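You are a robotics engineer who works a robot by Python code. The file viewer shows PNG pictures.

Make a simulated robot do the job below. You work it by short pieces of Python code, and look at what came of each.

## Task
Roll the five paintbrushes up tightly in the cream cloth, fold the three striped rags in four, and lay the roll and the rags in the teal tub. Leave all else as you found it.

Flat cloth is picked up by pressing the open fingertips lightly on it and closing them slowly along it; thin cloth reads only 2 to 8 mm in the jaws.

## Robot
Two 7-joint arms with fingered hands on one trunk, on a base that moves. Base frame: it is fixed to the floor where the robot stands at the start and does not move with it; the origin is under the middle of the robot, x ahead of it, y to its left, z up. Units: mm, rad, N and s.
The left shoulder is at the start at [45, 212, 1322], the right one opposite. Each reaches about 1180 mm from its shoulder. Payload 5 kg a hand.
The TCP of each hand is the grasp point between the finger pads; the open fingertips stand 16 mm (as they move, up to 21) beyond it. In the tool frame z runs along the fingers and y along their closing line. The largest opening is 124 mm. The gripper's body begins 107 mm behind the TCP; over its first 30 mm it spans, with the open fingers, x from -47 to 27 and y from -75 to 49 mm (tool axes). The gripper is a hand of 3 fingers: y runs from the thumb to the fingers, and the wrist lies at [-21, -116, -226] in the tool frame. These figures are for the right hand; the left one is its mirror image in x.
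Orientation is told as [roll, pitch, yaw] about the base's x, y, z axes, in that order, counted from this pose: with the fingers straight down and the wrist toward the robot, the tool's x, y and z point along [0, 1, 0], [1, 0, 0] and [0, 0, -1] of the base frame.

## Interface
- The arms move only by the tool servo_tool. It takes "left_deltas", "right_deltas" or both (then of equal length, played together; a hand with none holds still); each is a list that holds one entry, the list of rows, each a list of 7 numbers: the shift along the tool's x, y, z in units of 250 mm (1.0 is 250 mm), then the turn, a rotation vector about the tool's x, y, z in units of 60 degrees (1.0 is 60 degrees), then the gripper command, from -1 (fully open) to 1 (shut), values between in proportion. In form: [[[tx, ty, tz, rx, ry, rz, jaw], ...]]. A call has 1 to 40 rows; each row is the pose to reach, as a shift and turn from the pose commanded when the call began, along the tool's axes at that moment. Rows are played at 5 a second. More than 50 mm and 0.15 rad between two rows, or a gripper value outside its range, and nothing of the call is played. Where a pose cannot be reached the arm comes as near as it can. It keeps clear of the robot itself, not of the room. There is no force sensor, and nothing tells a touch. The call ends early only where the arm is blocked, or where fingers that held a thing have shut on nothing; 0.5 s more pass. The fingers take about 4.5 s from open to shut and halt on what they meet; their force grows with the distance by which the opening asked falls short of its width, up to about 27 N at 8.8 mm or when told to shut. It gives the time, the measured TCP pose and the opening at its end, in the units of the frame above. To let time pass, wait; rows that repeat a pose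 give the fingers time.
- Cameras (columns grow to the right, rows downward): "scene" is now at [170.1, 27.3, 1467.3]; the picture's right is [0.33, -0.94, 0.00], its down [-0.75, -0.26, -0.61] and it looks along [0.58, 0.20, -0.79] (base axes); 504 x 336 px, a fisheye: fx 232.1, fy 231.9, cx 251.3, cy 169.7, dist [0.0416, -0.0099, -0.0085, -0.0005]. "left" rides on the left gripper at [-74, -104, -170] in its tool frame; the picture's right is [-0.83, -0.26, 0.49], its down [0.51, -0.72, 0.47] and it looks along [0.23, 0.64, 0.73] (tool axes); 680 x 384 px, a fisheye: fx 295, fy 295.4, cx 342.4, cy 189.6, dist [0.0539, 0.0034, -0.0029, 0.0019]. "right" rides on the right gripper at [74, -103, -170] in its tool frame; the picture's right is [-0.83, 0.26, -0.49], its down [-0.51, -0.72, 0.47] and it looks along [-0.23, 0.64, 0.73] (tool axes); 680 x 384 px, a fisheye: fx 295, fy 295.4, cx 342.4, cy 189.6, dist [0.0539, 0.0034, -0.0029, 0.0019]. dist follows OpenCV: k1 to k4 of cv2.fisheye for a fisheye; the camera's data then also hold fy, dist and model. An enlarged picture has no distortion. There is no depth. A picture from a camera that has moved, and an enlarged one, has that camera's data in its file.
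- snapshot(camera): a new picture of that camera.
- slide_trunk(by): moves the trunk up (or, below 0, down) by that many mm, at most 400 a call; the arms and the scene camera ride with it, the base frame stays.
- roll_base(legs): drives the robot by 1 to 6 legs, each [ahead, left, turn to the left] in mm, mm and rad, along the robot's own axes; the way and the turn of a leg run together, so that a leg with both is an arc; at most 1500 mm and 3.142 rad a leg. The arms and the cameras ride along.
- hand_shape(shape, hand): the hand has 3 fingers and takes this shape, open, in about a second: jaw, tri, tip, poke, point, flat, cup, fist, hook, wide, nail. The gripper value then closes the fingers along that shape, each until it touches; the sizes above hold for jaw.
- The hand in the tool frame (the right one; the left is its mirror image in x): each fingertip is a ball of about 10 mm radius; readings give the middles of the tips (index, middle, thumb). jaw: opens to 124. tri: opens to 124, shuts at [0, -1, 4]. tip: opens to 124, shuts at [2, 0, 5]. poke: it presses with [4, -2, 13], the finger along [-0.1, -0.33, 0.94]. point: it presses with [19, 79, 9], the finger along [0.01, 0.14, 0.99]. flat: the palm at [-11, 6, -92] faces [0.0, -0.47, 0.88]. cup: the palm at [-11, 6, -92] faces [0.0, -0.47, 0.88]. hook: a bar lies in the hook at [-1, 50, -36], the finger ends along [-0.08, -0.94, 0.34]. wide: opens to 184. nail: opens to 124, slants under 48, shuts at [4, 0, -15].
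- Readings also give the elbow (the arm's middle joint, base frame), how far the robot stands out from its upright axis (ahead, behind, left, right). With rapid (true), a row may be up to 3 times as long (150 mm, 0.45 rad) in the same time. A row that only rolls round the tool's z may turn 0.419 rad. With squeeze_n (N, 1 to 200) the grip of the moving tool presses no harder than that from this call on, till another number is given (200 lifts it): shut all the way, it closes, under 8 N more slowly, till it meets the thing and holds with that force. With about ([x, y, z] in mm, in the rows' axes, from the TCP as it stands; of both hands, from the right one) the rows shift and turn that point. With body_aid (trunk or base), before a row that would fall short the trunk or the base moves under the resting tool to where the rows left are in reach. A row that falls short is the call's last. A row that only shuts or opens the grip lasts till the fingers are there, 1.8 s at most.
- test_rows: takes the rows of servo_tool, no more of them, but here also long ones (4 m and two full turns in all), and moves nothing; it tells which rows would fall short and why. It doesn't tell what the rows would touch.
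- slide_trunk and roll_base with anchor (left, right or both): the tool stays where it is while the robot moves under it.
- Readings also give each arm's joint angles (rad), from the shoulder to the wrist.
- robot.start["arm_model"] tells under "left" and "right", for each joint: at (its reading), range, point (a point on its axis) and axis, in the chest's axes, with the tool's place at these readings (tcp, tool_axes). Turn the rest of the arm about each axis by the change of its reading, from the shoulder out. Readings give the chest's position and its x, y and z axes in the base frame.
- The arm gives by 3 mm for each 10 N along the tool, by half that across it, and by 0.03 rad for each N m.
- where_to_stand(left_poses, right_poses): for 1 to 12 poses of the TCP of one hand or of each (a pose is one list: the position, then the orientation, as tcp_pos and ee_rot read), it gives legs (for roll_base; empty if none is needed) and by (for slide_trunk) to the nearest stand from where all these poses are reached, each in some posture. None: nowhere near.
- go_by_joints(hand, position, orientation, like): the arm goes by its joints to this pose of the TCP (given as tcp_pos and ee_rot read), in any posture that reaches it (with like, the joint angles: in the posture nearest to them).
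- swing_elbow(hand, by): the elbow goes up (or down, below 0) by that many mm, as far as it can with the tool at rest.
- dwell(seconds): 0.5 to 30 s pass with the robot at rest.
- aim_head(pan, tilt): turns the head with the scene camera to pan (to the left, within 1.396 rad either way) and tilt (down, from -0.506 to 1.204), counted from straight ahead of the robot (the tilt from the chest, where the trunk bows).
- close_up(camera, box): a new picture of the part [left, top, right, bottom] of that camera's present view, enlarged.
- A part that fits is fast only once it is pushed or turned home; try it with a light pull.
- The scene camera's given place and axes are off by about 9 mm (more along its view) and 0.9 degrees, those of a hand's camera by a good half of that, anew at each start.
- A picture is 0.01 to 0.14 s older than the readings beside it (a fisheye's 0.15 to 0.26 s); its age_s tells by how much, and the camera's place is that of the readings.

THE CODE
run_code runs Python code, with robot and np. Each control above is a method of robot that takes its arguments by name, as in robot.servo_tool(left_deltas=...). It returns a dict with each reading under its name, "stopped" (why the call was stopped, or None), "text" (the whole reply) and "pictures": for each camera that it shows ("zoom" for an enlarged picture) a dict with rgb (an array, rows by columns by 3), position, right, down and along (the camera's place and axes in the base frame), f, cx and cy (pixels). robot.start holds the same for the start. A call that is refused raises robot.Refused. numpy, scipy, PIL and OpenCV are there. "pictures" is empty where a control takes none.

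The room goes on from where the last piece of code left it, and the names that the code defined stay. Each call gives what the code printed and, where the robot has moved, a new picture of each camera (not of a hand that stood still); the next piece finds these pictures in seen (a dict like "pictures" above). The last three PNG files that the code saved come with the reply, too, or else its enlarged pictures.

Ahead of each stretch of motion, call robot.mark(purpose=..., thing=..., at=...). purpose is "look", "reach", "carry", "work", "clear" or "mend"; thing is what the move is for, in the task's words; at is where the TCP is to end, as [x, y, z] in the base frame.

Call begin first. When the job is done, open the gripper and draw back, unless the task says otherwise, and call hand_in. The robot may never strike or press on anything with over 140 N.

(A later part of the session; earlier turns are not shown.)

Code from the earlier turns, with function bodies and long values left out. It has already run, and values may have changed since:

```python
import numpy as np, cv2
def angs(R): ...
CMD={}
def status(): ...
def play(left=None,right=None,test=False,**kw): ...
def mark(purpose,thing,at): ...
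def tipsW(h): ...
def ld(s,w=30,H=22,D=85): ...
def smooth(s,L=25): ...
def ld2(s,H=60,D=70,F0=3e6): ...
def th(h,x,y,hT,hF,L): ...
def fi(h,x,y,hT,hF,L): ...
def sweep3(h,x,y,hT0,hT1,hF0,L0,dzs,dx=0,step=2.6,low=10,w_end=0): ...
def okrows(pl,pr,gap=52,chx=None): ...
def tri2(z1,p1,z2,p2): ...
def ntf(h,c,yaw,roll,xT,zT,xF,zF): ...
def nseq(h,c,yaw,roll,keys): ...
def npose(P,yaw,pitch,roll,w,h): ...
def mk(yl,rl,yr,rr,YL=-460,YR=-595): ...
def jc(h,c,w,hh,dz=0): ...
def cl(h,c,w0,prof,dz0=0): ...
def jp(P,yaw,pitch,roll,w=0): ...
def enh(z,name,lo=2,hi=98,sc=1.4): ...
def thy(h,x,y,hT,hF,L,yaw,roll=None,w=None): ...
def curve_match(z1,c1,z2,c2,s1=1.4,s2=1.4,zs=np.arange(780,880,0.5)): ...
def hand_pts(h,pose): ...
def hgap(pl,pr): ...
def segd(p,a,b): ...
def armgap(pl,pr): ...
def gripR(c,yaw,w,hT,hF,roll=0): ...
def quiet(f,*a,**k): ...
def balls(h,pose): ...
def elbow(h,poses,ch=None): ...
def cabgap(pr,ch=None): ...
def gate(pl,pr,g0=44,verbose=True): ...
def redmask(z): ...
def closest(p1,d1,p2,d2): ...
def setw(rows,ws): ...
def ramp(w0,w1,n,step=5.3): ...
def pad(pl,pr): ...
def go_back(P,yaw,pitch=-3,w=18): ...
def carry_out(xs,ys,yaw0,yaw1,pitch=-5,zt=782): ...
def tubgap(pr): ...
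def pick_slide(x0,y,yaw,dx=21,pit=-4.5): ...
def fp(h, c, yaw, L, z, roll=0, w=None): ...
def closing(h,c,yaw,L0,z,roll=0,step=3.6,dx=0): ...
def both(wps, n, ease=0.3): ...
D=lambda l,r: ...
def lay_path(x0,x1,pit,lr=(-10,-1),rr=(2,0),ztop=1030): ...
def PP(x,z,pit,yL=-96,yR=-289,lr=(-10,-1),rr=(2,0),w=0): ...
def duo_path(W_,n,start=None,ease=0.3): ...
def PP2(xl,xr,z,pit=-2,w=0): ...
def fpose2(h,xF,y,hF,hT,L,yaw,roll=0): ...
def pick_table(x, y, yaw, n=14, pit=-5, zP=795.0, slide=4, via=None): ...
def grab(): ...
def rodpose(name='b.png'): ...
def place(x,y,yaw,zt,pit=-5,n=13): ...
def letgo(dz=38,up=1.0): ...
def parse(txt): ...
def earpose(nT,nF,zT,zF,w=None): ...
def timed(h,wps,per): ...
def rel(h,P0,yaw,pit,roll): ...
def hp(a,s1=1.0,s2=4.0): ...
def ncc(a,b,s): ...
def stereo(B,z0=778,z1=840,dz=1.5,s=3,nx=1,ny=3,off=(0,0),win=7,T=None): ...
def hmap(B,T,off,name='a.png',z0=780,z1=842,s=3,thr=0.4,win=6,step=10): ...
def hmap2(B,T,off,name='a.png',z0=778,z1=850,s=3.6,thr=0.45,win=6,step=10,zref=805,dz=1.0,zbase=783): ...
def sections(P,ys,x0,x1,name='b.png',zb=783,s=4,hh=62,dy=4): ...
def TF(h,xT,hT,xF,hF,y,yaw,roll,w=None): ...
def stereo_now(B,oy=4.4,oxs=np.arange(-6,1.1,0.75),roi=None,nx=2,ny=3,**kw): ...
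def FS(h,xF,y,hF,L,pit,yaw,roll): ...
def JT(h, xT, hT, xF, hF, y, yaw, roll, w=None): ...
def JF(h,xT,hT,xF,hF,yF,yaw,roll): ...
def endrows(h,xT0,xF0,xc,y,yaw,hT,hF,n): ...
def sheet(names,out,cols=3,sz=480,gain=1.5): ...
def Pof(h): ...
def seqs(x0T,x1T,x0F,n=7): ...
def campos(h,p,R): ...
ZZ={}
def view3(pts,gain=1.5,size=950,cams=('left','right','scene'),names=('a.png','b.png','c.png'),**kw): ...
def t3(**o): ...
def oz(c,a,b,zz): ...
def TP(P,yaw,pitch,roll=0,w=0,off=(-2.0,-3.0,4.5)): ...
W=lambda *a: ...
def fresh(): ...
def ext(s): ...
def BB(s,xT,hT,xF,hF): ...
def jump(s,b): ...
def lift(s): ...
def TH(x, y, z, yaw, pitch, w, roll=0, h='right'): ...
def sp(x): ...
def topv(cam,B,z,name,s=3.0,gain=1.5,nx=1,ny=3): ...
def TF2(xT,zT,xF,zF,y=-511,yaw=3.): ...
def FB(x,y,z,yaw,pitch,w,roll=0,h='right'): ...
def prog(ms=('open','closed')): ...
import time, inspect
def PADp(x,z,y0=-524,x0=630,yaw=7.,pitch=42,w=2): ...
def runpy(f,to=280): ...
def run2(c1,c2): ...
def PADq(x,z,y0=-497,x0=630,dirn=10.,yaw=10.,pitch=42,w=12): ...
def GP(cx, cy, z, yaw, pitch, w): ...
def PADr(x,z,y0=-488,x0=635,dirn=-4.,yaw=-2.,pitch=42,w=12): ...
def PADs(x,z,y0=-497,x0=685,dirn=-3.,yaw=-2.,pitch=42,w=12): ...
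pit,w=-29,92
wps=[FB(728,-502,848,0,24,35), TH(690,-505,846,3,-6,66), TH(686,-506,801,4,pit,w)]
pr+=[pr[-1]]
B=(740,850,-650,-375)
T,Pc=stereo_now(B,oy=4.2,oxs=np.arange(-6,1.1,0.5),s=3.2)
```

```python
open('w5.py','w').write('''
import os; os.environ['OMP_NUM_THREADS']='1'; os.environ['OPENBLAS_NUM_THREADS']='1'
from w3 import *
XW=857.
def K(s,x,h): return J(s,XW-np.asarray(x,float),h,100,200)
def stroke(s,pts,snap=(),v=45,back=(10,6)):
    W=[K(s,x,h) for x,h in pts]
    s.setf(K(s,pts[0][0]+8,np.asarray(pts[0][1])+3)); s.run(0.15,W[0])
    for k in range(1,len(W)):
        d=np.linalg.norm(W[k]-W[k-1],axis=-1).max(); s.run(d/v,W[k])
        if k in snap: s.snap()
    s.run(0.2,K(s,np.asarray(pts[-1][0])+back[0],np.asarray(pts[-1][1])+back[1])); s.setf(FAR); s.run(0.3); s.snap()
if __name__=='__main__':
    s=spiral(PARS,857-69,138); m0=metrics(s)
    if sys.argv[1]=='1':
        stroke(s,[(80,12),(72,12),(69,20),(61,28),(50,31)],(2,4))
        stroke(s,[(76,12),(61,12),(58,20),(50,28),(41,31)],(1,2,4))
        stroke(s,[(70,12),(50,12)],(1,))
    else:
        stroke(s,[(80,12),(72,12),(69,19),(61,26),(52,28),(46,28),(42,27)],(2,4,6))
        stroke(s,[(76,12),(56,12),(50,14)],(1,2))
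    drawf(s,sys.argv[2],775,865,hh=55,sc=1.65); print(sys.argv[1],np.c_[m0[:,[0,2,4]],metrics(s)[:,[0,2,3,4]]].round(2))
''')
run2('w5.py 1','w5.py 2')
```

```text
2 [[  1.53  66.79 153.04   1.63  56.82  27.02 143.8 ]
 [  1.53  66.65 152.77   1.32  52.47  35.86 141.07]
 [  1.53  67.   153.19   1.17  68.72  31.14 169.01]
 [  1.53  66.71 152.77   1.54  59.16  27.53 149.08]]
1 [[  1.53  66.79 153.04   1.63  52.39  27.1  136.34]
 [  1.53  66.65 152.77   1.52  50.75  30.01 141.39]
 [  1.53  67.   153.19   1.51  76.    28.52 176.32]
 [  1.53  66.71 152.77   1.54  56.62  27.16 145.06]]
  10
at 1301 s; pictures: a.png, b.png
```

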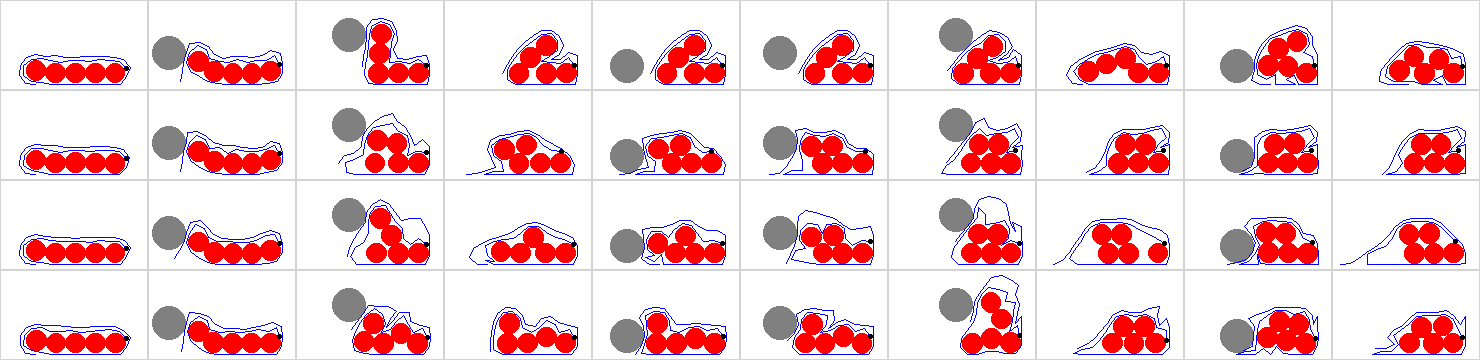

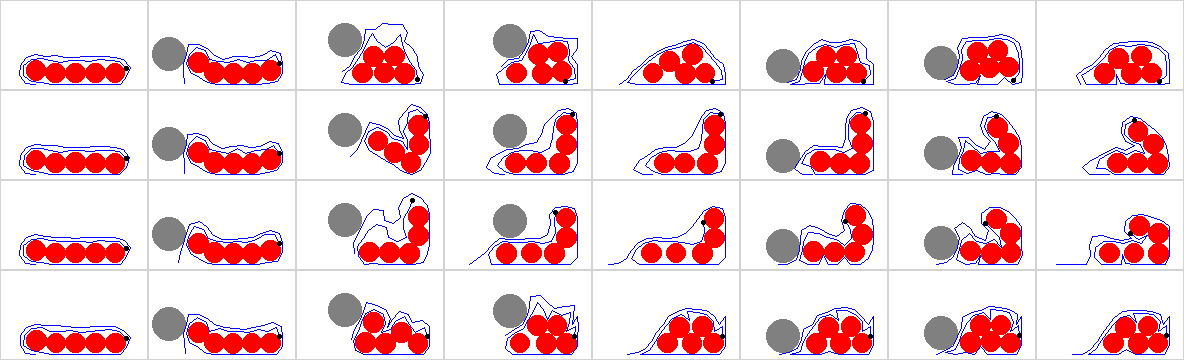

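```python
def TT(x,z,y=-500,pit=-29,w=92,yaw=4): return TH(x,y,z,yaw,pit,w)
pr=timed('right',[TT(770,807.5),TT(777,814.5),TT(789,819)],[3,3,3]); pr+=[pr[-1]]
if gate([tuple(CMD['left'])],pr):
    mark('work','cream cloth roll: heap the paintbrushes tight against the tub wall',pr[-1][0])
    r=play(None,pr); status(); print(tipsW('right').round(1), balls('right',CMD['right']).round(1))
    time.sleep(1.5)
    pts=[(745,-365,788),(845,-365,810),(745,-660,788),(855,-660,810)]
    view3(pts,gain=1.4)
```

```text
left err 0.0 margin [1.19, 0.76, 0.65, 0.91, 1.69, 1.39, 2.31] elbowY 280.0 wristY -126.0 max dw 0.0
right err 0.0 margin [2.0, 1.14, 1.82, 1.18, 1.91, 1.71, 2.98] elbowY -536.0 wristY -533.0 max dw 0.0
camgap 308 | hgap 140 arm 237 cab 288 -> True
left W [ 670.2 -244.3  936.6] ypr [-56.7   0.2  -4.8] w 39.8 | cmd-meas [-0.2 -0.7 -1.6] [-0.3  0.  -0.3] elbow [ 551.  279. 1314.] q [1.78, 0.35, -1.91, 1.61, 1.17, -0.63, 0.7]
right W [ 836.3 -496.3  849.9] ypr [  4.1 -28.9   0.1] w 89.8 | cmd-meas [-0.2 -0.4  0.4] [-0.1 -0.1 -0.2] elbow [ 192. -535. 1070.] q [0.92, 0.75, -0.76, 1.22, 0.96, -0.29, -0.0]
t 1303.5 stopped None trunk [-528.0, 35.0]
[[ 886.9 -484.8  872.8]
 [ 888.3 -509.3  872.5]
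 [ 788.  -499.7  819.4]] [[ 887.  -484.1  872.7]
 [ 889.2 -509.   872.9]
 [ 789.  -500.   819. ]]
at 1304 s; pictures: scene, right, a.png, b.png, c.png
```

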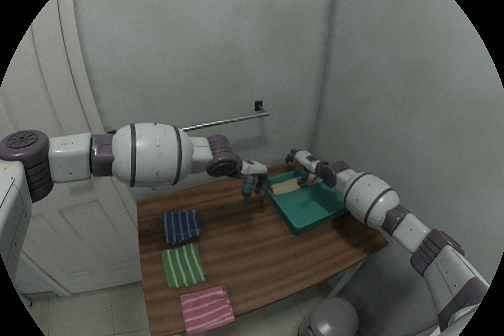

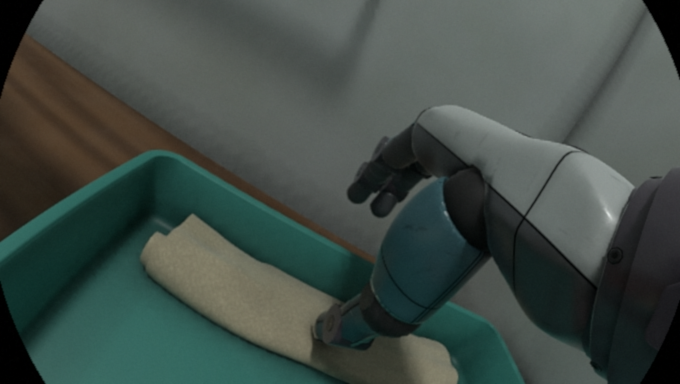

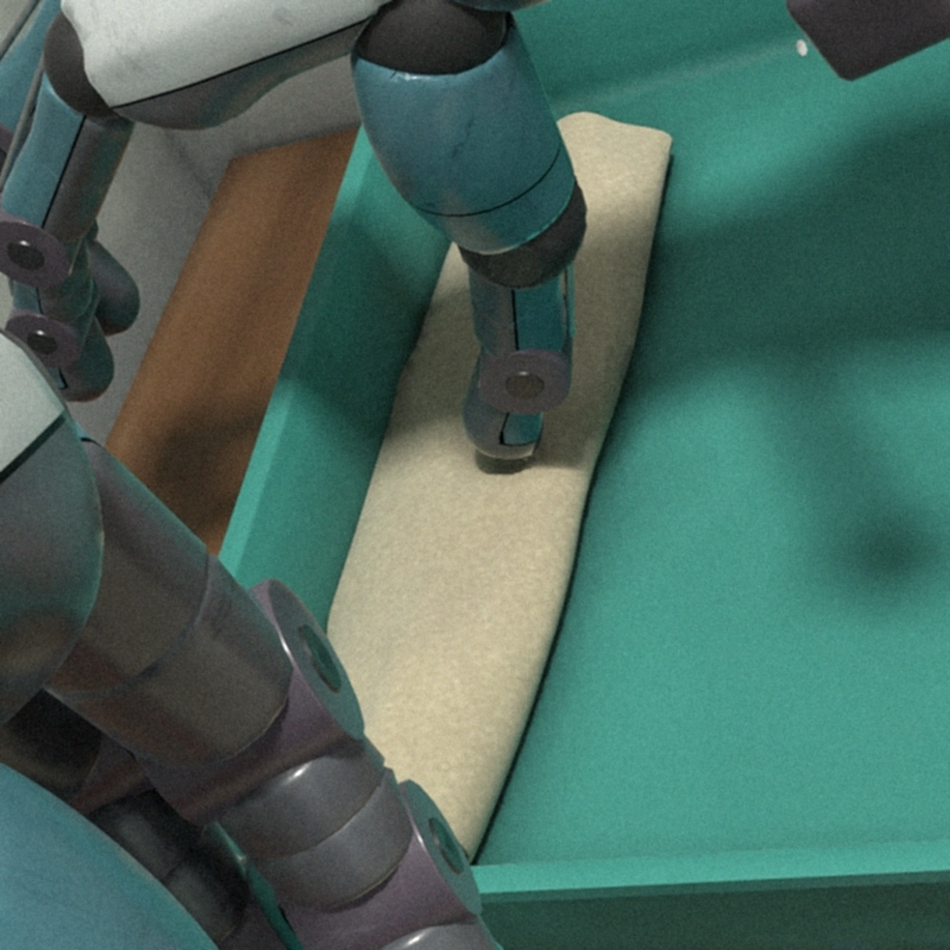

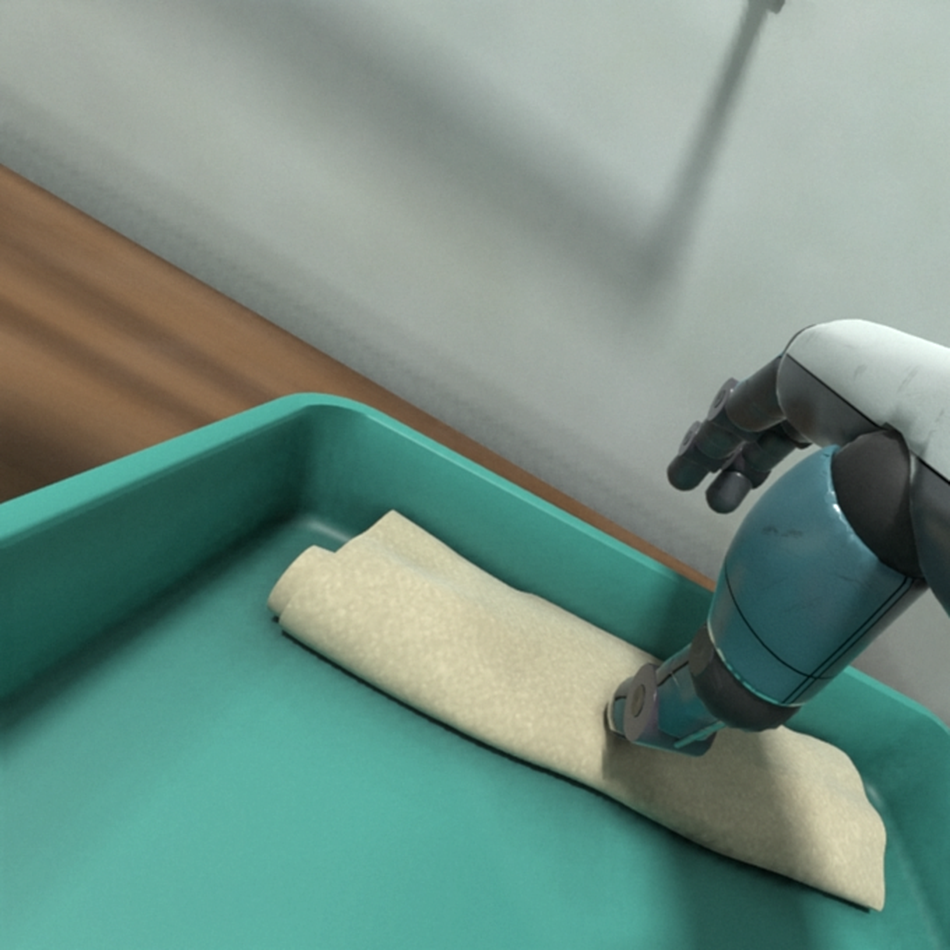

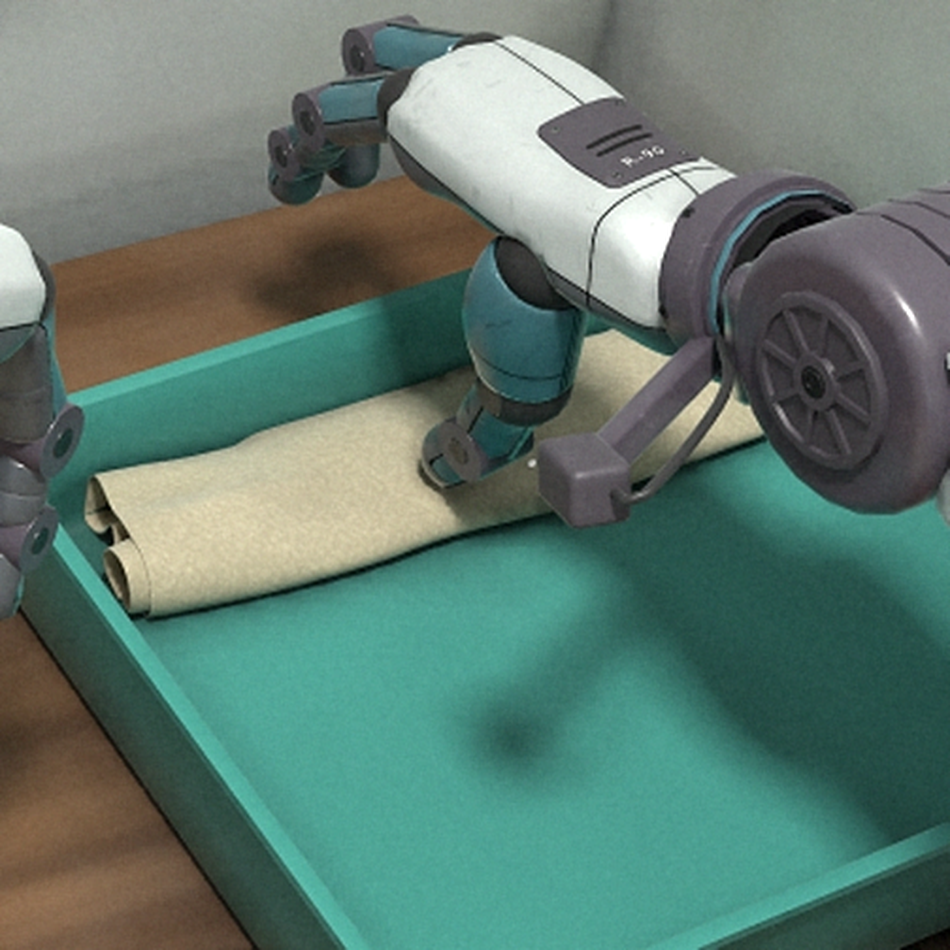

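```python
def ST2(xT,zT,xF,zF,y=-498,yaw=4.): return TF2(xT,zT,xF,zF,y=y,yaw=yaw)
wps=[ST2(772,824,878,856), ST2(758,812,870,822), ST2(758,800,866,806)]
pr=timed('right',wps,[3,4,4])
for x in np.linspace(758,799,11)[1:]: pr.append(ST2(x,799.3,865,806))
pr+=[pr[-1]]*2
for p in pr[::2]: print(balls('right',p).round(0).tolist(),round(p[2],1),np.round(angs(p[1]),1))
print(gate([tuple(CMD['left'])],pr))
```

```text
[[884.0, -485.0, 868.0], [886.0, -509.0, 868.0], [783.0, -501.0, 822.0]] 91.7 [  4.  -24.9   0. ]
[[878.0, -485.0, 856.0], [880.0, -510.0, 856.0], [772.0, -502.0, 825.0]] 91.0 [  4.  -16.8  -0. ]
[[873.0, -485.0, 839.0], [875.0, -510.0, 839.0], [763.0, -502.0, 821.0]] 91.8 [ 4.  -9.7  0. ]
[[869.0, -485.0, 822.0], [872.0, -510.0, 822.0], [758.0, -502.0, 813.0]] 92.7 [ 4.  -5.1  0. ]
[[867.0, -485.0, 812.0], [869.0, -510.0, 812.0], [757.0, -502.0, 806.0]] 90.6 [ 4.  -3.6  0. ]
[[865.0, -485.0, 806.0], [868.0, -510.0, 806.0], [758.0, -502.0, 801.0]] 88.4 [ 4.  -3.2  0. ]
[[864.0, -486.0, 806.0], [867.0, -510.0, 806.0], [766.0, -501.0, 800.0]] 79.3 [ 4.  -3.9  0. ]
[[864.0, -486.0, 806.0], [867.0, -511.0, 806.0], [774.0, -501.0, 800.0]] 71.1 [ 4.  -4.2  0. ]
[[864.0, -486.0, 806.0], [867.0, -511.0, 806.0], [782.0, -501.0, 800.0]] 62.9 [ 4.  -4.6 -0. ]
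[[865.0, -486.0, 806.0], [867.0, -511.0, 806.0], [790.0, -501.0, 800.0]] 54.7 [ 4.  -5.1 -0. ]
[[865.0, -487.0, 806.0], [867.0, -512.0, 806.0], [799.0, -500.0, 800.0]] 46.5 [ 4.  -5.8  0. ]
[[865.0, -487.0, 806.0], [867.0, -512.0, 806.0], [799.0, -500.0, 800.0]] 46.5 [ 4.  -5.8  0. ]
left err 0.0 margin [1.18, 0.76, 0.66, 0.91, 1.69, 1.39, 2.31] elbowY 280.0 wristY -126.0 max dw 0.0
right err 0.2 margin [1.88, 1.06, 1.7, 1.0, 1.83, 1.25, 2.94] elbowY -538.0 wristY -532.0 max dw 5.1
camgap 298 | hgap 130 arm 229 cab 317 -> True
True
at 1304 s; pictures: none, as the robot has not moved
```

```python
mark('work','cream cloth roll: heap the paintbrushes tight against the tub wall',pr[-1][0])
r=play(None,pr,squeeze_n=12); status(); print(tipsW('right').round(1), balls('right',CMD['right']).round(1))
time.sleep(1.5)
pts=[(760,-365,788),(860,-365,810),(760,-660,788),(870,-660,810)]
view3(pts,gain=1.4)
```

```text
left W [ 670.  -244.2  936.7] ypr [-56.7   0.2  -4.8] w 39.8 | cmd-meas [-0.  -0.8 -1.7] [-0.3  0.  -0.3] elbow [ 551.  280. 1314.] q [1.78, 0.35, -1.91, 1.61, 1.17, -0.63, 0.7]
right W [ 831.5 -497.4  807.7] ypr [ 4.1 -5.7  0. ] w 45.4 | cmd-meas [ 0.1 -0.7  0.6] [ 0.  -0.1 -0.1] elbow [ 259. -510. 1095.] q [1.09, 0.65, -0.85, 1.03, 1.03, -0.7, -0.07]
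t 1308.6 stopped None trunk [-528.0, 35.0]
[[ 864.3 -486.9  805.7]
 [ 865.4 -509.4  805.8]
 [ 797.5 -499.7  800.3]] [[ 864.5 -486.7  805.9]
 [ 866.8 -511.6  806. ]
 [ 798.5 -500.3  800.2]]
at 1309 s; pictures: scene, right, a.png, b.png, c.png
```

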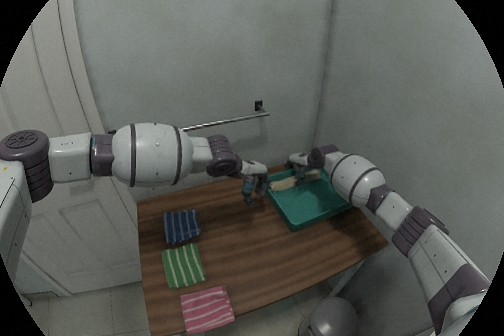

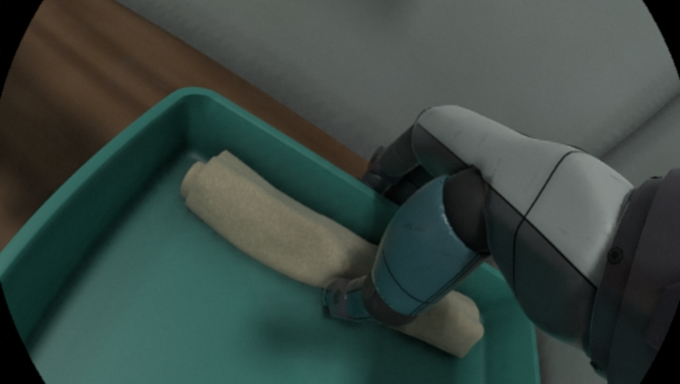

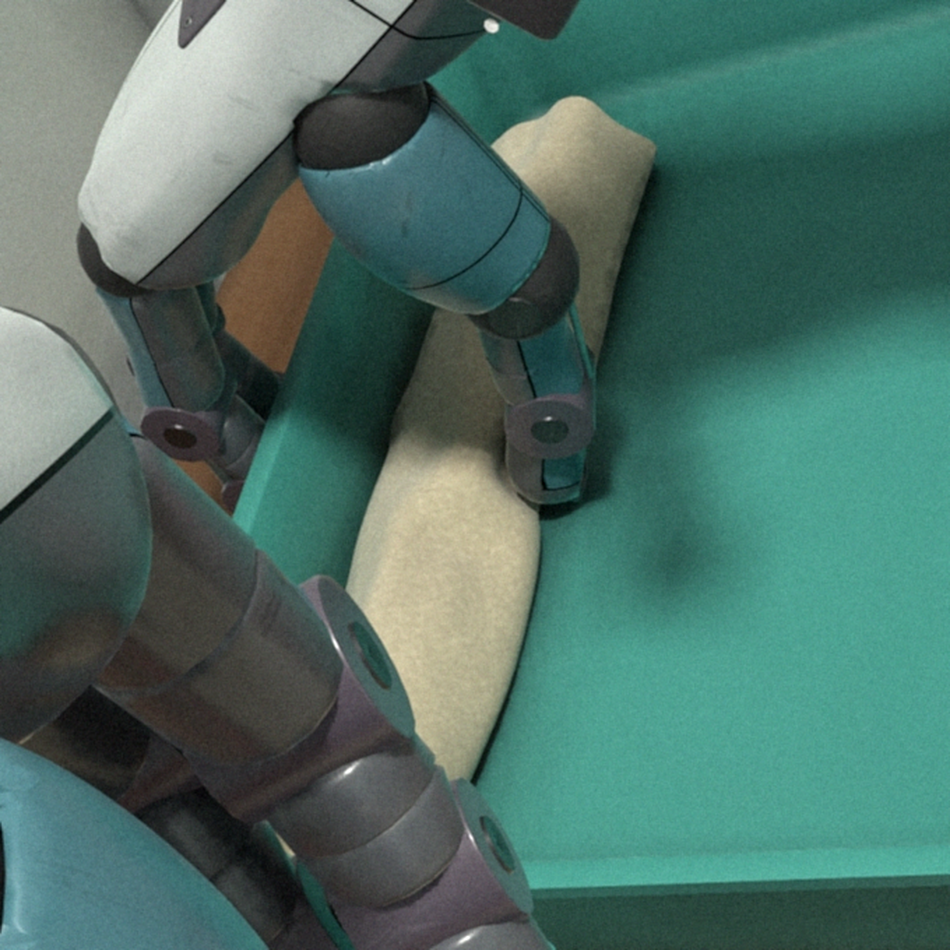

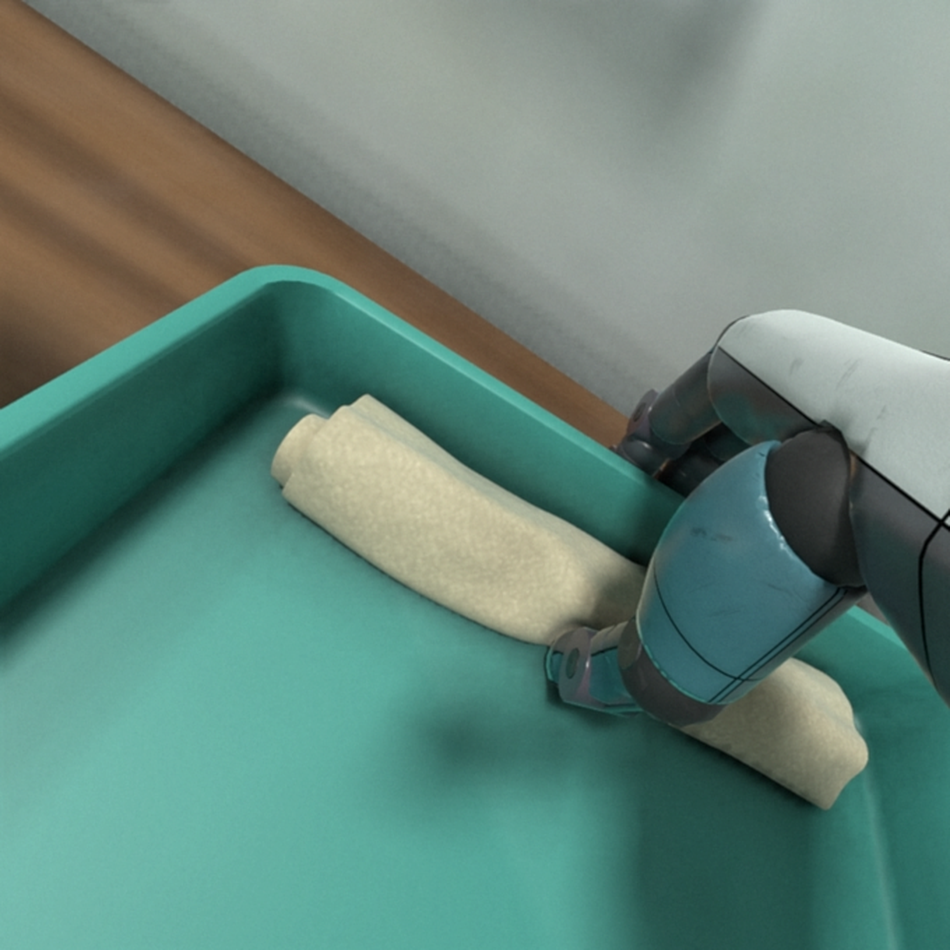

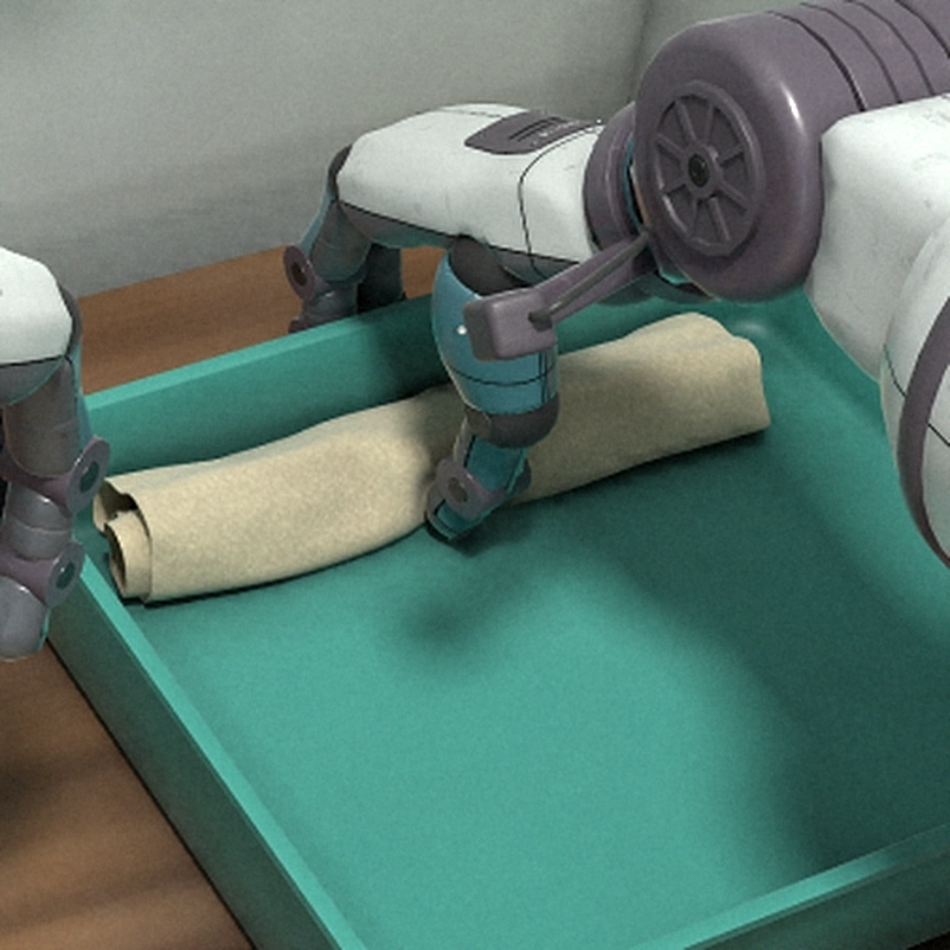

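```python
B=(770,865,-650,-365)
T,Pc=stereo_now(B,oy=4.2,oxs=np.arange(-6,1.1,0.5),s=3.2)
sections(Pc,[-400,-425,-450,-470,-490,-560,-590,-615],760,880)
topv('scene',(540,900,-720,-300),838,'c.png',s=2.2,gain=1.5)
```

```text
[[565.0, -188.0, 1115.0], [707.0, -430.0, 965.0]]
[(0.634, -6.0), (0.668, -5.5), (0.713, -5.0), (0.737, -4.5), (0.707, -4.0), (0.665, -3.5), (0.621, -3.0), (0.587, -2.5), (0.549, -2.0), (0.517, -1.5), (0.497, -1.0), (0.483, -0.5), (0.471, 0.0), (0.46, 0.5), (0.45, 1.0)]
at 1309 s; pictures: a.png, b.png, c.png
```

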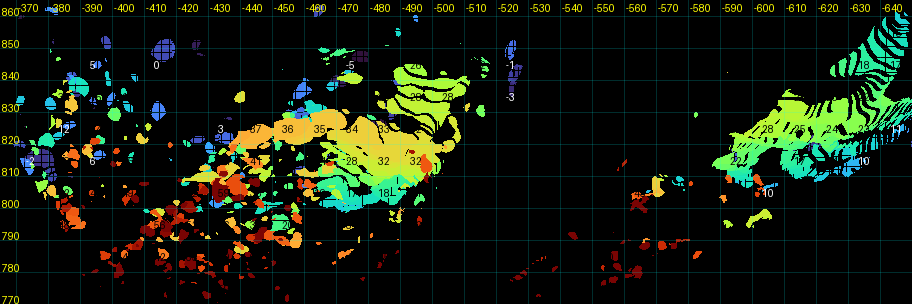

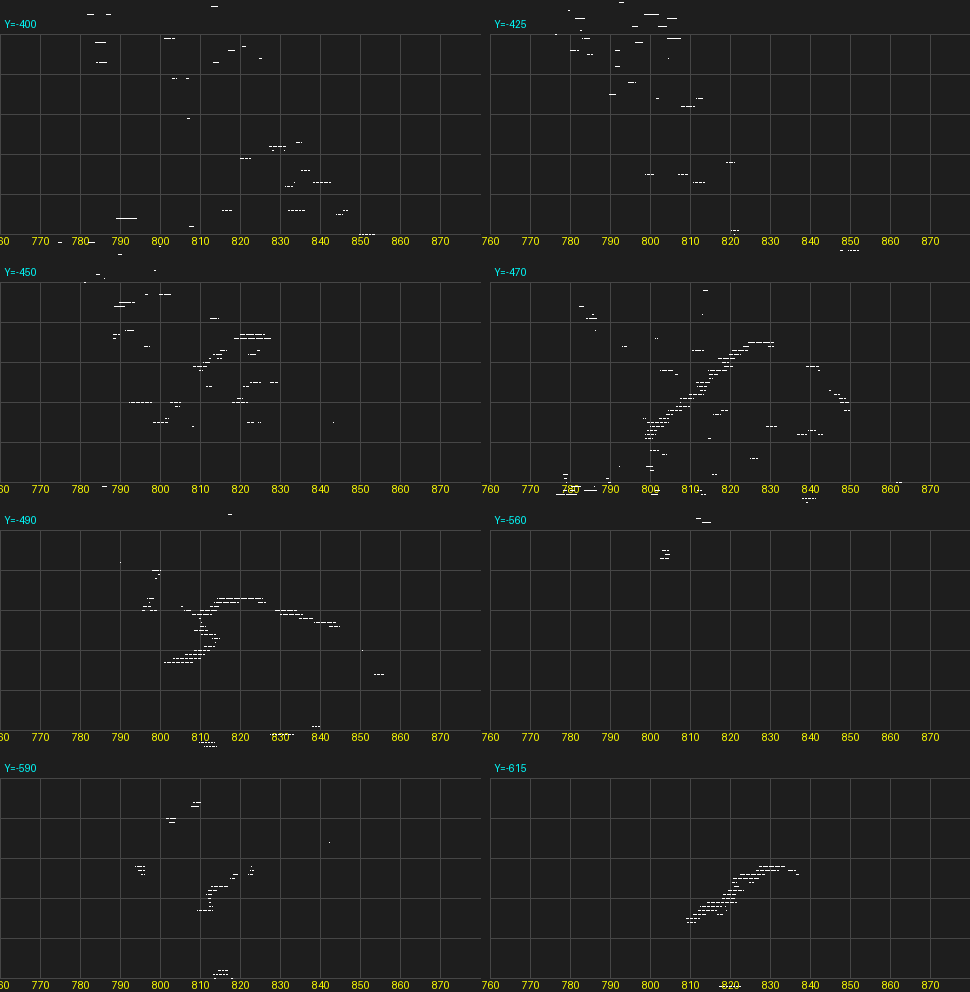

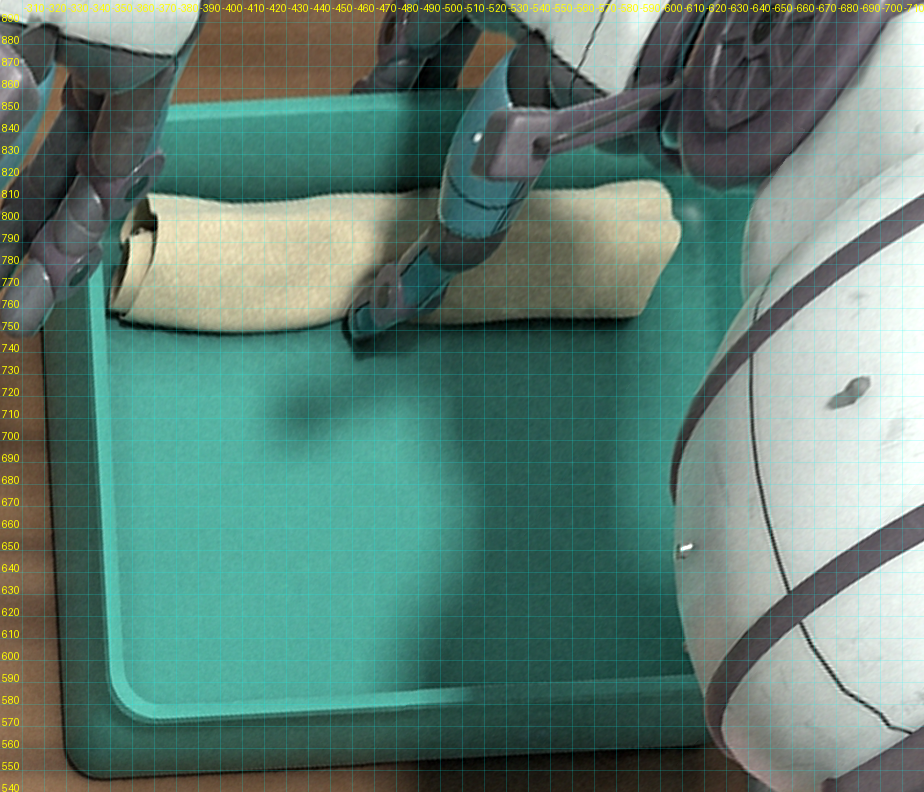

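```python
wps=[ST2(785,801,869,808), ST2(770,822,872,830), ST2(752,880,852,892,y=-500,yaw=4)]
pr=timed('right',wps,[4,4,5])
print([balls('right',p).round().tolist() for p in pr[::3]])
if gate([tuple(CMD['left'])],pr):
    mark('clear','cream cloth roll',pr[-1][0])
    r=play(None,pr,squeeze_n=200); status()
    time.sleep(2.0)
    view3(pts,gain=1.4)
```

```text
[[[865.0, -487.0, 806.0], [868.0, -511.0, 806.0], [795.0, -501.0, 800.0]], [[868.0, -486.0, 808.0], [871.0, -511.0, 808.0], [785.0, -501.0, 802.0]], [[871.0, -486.0, 822.0], [874.0, -510.0, 822.0], [774.0, -501.0, 815.0]], [[865.0, -486.0, 852.0], [867.0, -511.0, 852.0], [764.0, -502.0, 843.0]], [[852.0, -488.0, 892.0], [854.0, -512.0, 892.0], [752.0, -504.0, 881.0]]]
left err 0.0 margin [1.18, 0.76, 0.65, 0.91, 1.69, 1.39, 2.31] elbowY 280.0 wristY -126.0 max dw 0.0
right err 0.2 margin [1.88, 1.06, 1.71, 1.0, 1.83, 1.2, 2.93] elbowY -554.0 wristY -531.0 max dw 4.5
camgap 276 | hgap 131 arm 229 cab 365 -> True
left W [ 669.6 -244.2  936.5] ypr [-56.7   0.2  -4.8] w 39.8 | cmd-meas [ 0.4 -0.8 -1.5] [-0.3  0.  -0.3] elbow [ 551.  280. 1314.] q [1.78, 0.35, -1.91, 1.61, 1.17, -0.63, 0.7]
right W [ 800.7 -499.9  890.9] ypr [ 4.  -6.9 -0.1] w 80.7 | cmd-meas [ 0.8 -0.2  0.8] [0.1 0.1 0. ] elbow [ 218. -555. 1120.] q [1.07, 0.79, -0.83, 1.28, 0.99, -0.8, 0.08]
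t 1311.9 stopped None trunk [-528.0, 35.0]
at 1312 s; pictures: scene, right, a.png, b.png, c.png
```

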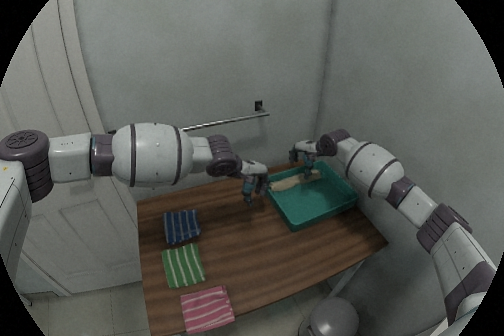

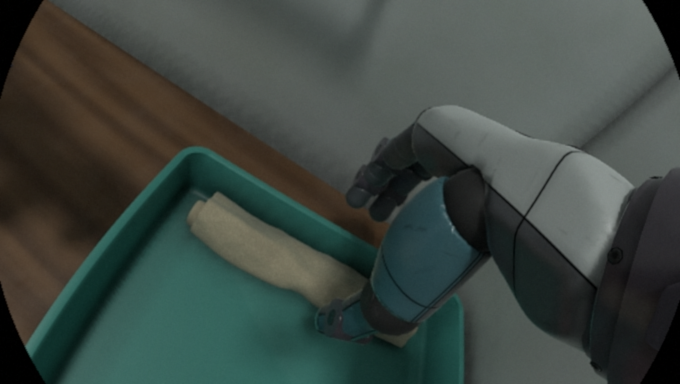

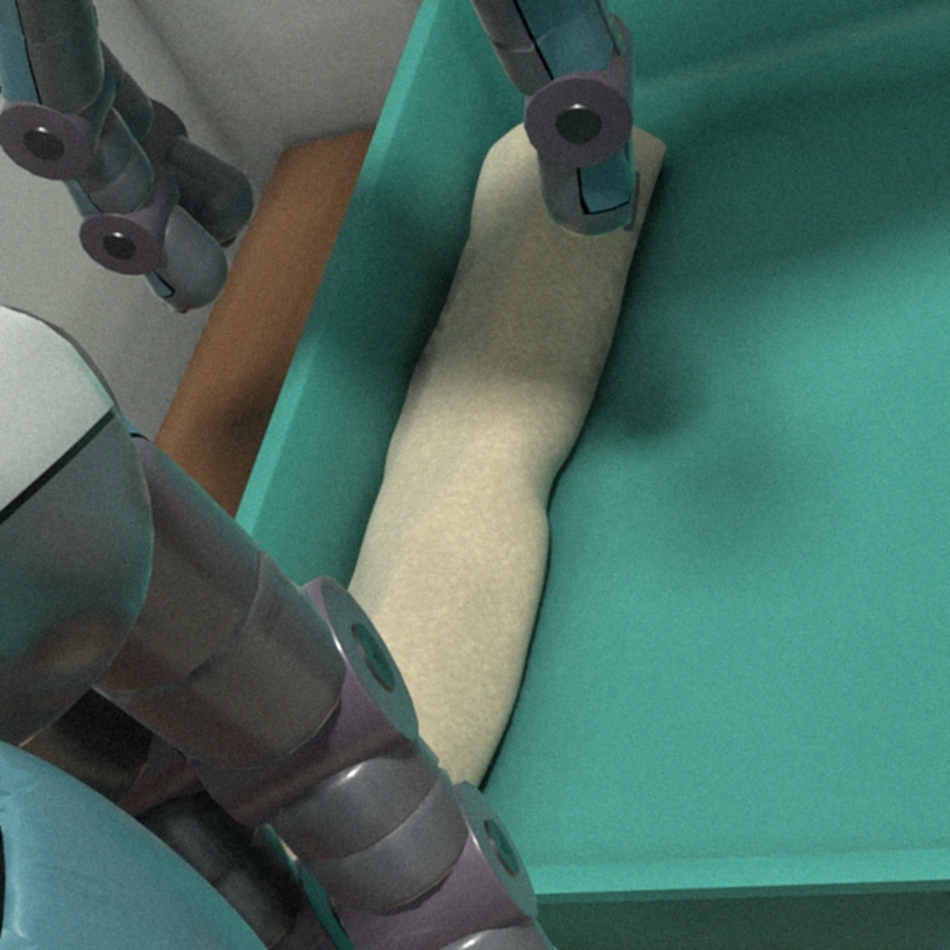

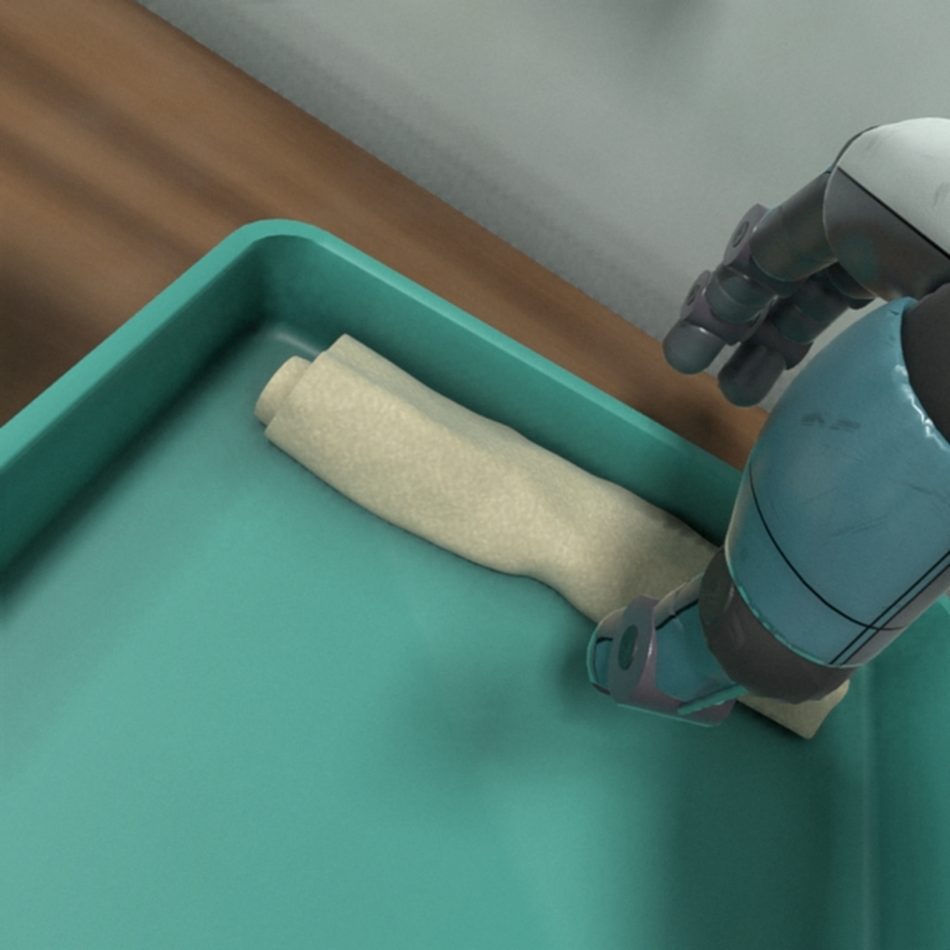

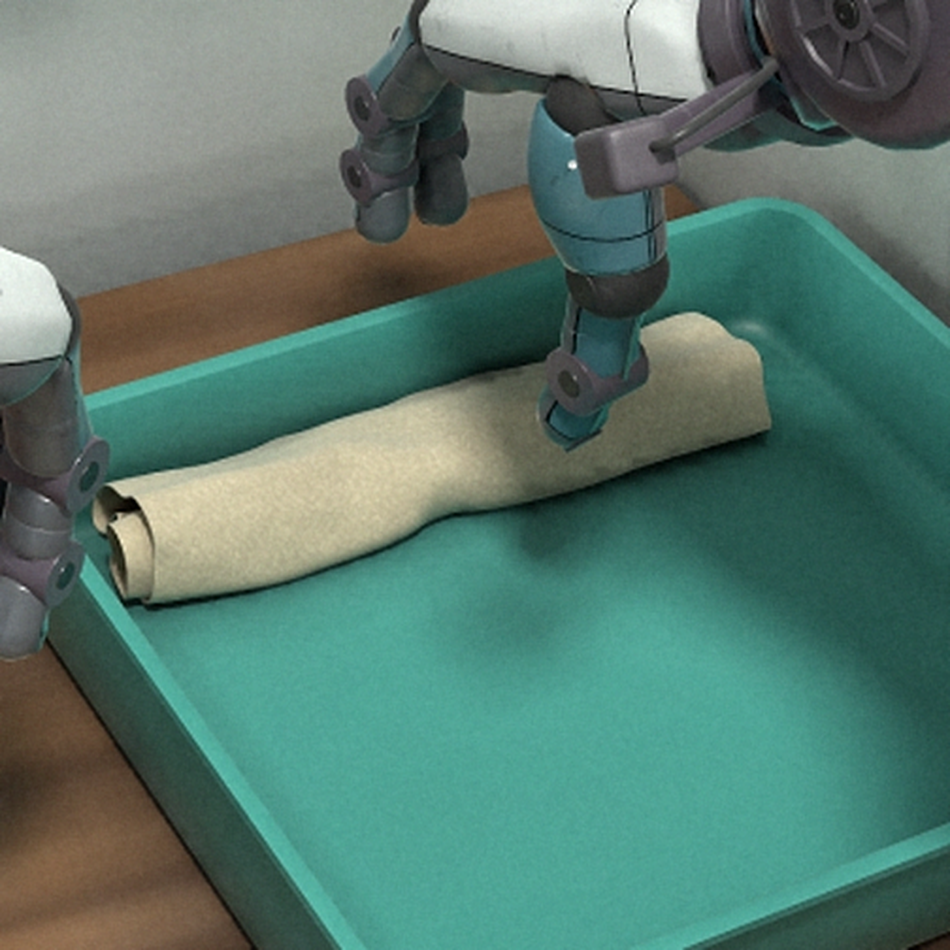

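```python
topv('right',(760,880,-680,-340),795,'a.png',s=2.8,gain=1.5)
topv('scene',(760,880,-680,-340),795,'b.png',s=2.8,gain=1.5)
view3([(790,-365,786),(850,-365,786),(790,-420,825),(850,-420,825)],gain=1.6,cams=('scene',),names=('c.png',))
print(ZZ['right'][0]['position'] if 'position' in ZZ['right'][0] else '')
```

```text
[ 673.3 -431.4 1046. ]
at 1312 s; pictures: a.png, b.png, c.png
```

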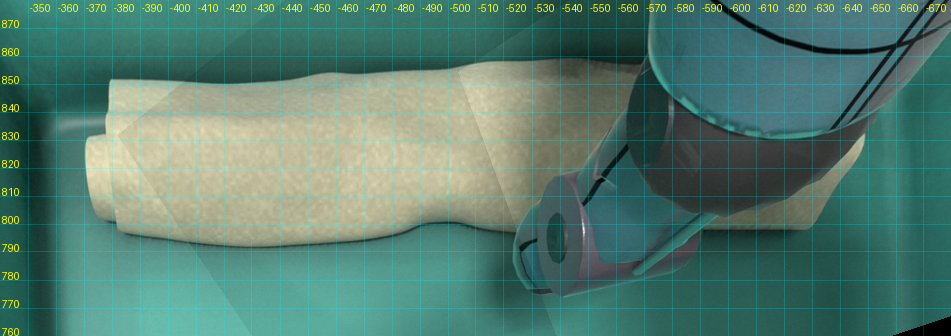

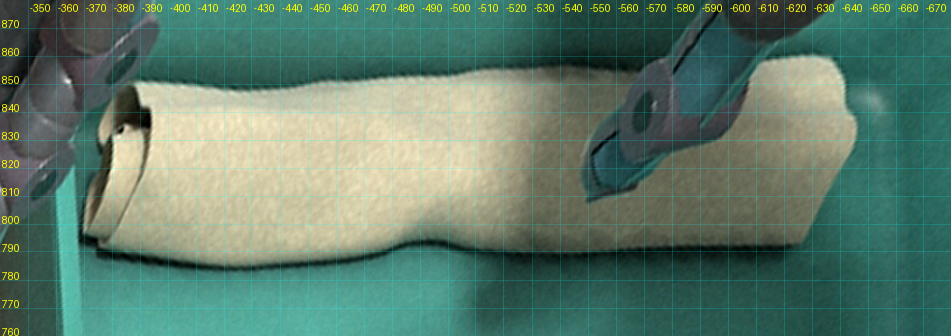

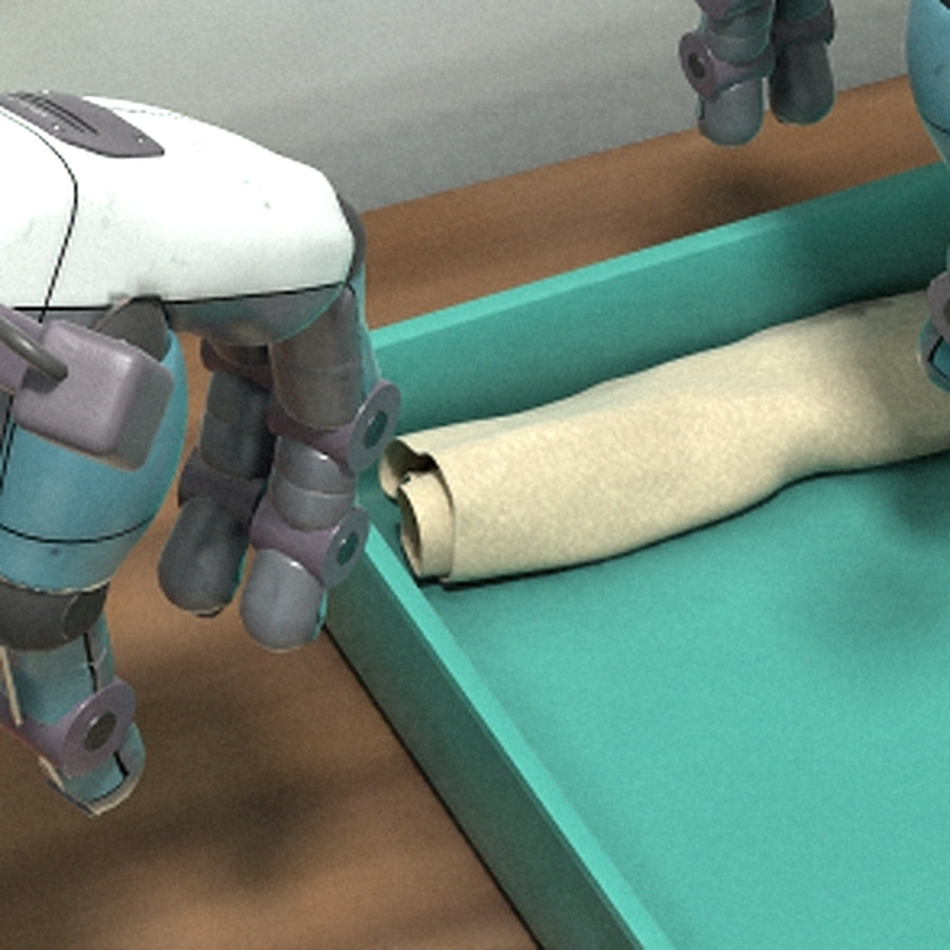

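```python
def wallX(y): return 851.5-(y+500)*0.055   # inner face of far wall now
yR=-580
wps=[ST2(768,858,886,862,y=-560,yaw=3), ST2(781,812,880,818,y=yR,yaw=3), ST2(782,799.5,874,806,y=yR,yaw=3)]
prR=timed('right',wps,[5,5,3])
for x in np.linspace(782,804,6)[1:]: prR.append(ST2(x,799.3,wallX(yR)+15.5,806,y=yR,yaw=3))
prR+=[prR[-1]]
print([balls('right',p).round().tolist() for p in prR[::3]]); print(gate([tuple(CMD['left'])],prR))
```

```text
[[[859.0, -501.0, 887.0], [862.0, -526.0, 888.0], [756.0, -517.0, 878.0]], [[880.0, -539.0, 870.0], [882.0, -563.0, 870.0], [766.0, -554.0, 866.0]], [[885.0, -561.0, 844.0], [887.0, -586.0, 844.0], [775.0, -575.0, 841.0]], [[880.0, -568.0, 818.0], [881.0, -593.0, 818.0], [781.0, -583.0, 813.0]], [[874.0, -569.0, 806.0], [875.0, -594.0, 806.0], [782.0, -582.0, 800.0]], [[871.0, -569.0, 806.0], [873.0, -594.0, 806.0], [795.0, -582.0, 800.0]], [[871.0, -569.0, 806.0], [873.0, -594.0, 806.0], [804.0, -582.0, 800.0]]]
left err 0.0 margin [1.18, 0.76, 0.65, 0.91, 1.69, 1.39, 2.31] elbowY 280.0 wristY -126.0 max dw 0.0
right err 0.3 margin [1.78, 1.03, 1.73, 0.76, 1.65, 1.17, 2.65] elbowY -551.0 wristY -609.0 max dw 7.0
camgap 291 | hgap 153 arm 261 cab 375 -> True
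True
at 1312 s; pictures: none, as the robot has not moved
```

```python
def chain(h,start,wps,per):
    old=CMD[h]; CMD[h]=[start[0],start[1],start[2]]
    try: return timed(h,wps,per)
    finally: CMD[h]=old
mark('work','cream cloth roll: press it tight against the tub wall',prR[-1][0])
r=play(None,prR,squeeze_n=12); status(); print(tipsW('right').round(1))
yL=-434
wps=[ST2(788,802,876,809,y=yR+2,yaw=3), ST2(772,812,874,820,y=-545,yaw=3), ST2(768,806,870,812,y=-470,yaw=3), ST2(776,799.5,866,806,y=yL,yaw=3)]
prL=timed('right',wps,[4,4,4,4])
for x in np.linspace(776,796,6)[1:]: prL.append(ST2(x,799.3,wallX(yL)+15.5,806,y=yL,yaw=3))
prL+=[prL[-1]]
print([balls('right',p).round().tolist() for p in prL[::2]]); okL=gate([tuple(CMD['left'])],prL)
time.sleep(1.0); view3(pts,gain=1.4)
```

```text
left W [ 670.  -244.3  936.7] ypr [-56.7   0.2  -4.8] w 39.8 | cmd-meas [ 0.  -0.7 -1.7] [-0.3  0.  -0.3] elbow [ 551.  279. 1314.] q [1.78, 0.35, -1.91, 1.6, 1.17, -0.63, 0.7]
right W [ 836.9 -579.4  807.8] ypr [ 2.8 -5.6  0.2] w 43.4 | cmd-meas [ 0.4 -0.6  0.5] [-0.2 -0.1  0.2] elbow [ 280. -505. 1112.] q [1.15, 0.63, -0.81, 0.8, 1.22, -0.69, -0.35]
t 1316.1 stopped None trunk [-528.0, 35.0]
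[[ 866.9 -569.8  805.8]
 [ 869.9 -593.1  806.1]
 [ 806.6 -581.3  802.2]]
[[[872.0, -570.0, 806.0], [874.0, -595.0, 806.0], [800.0, -583.0, 800.0]], [[875.0, -569.0, 807.0], [877.0, -594.0, 807.0], [792.0, -582.0, 801.0]], [[875.0, -563.0, 812.0], [877.0, -588.0, 812.0], [784.0, -577.0, 806.0]], [[874.0, -547.0, 818.0], [876.0, -572.0, 818.0], [775.0, -561.0, 811.0]], [[872.0, -516.0, 819.0], [874.0, -541.0, 820.0], [770.0, -530.0, 813.0]], [[870.0, -476.0, 815.0], [872.0, -501.0, 815.0], [768.0, -490.0, 809.0]], [[868.0, -445.0, 810.0], [870.0, -470.0, 810.0], [769.0, -459.0, 805.0]], [[866.0, -429.0, 807.0], [868.0, -453.0, 807.0], [773.0, -442.0, 802.0]], [[863.0, -423.0, 806.0], [865.0, -448.0, 806.0], [780.0, -436.0, 800.0]], [[863.0, -423.0, 806.0], [865.0, -448.0, 806.0], [788.0, -436.0, 800.0]], [[863.0, -423.0, 806.0], [865.0, -448.0, 806.0], [796.0, -436.0, 800.0]]]
left err 0.0 margin [1.19, 0.76, 0.65, 0.91, 1.69, 1.39, 2.31] elbowY 280.0 wristY -126.0 max dw 0.0
right err 0.3 margin [1.82, 1.04, 1.68, 0.76, 1.65, 1.23, 2.65] elbowY -523.0 wristY -609.0 max dw 6.6
camgap 264 | hgap 69 arm 164 cab 367 -> True
at 1316 s; pictures: scene, right, a.png, b.png, c.png
```

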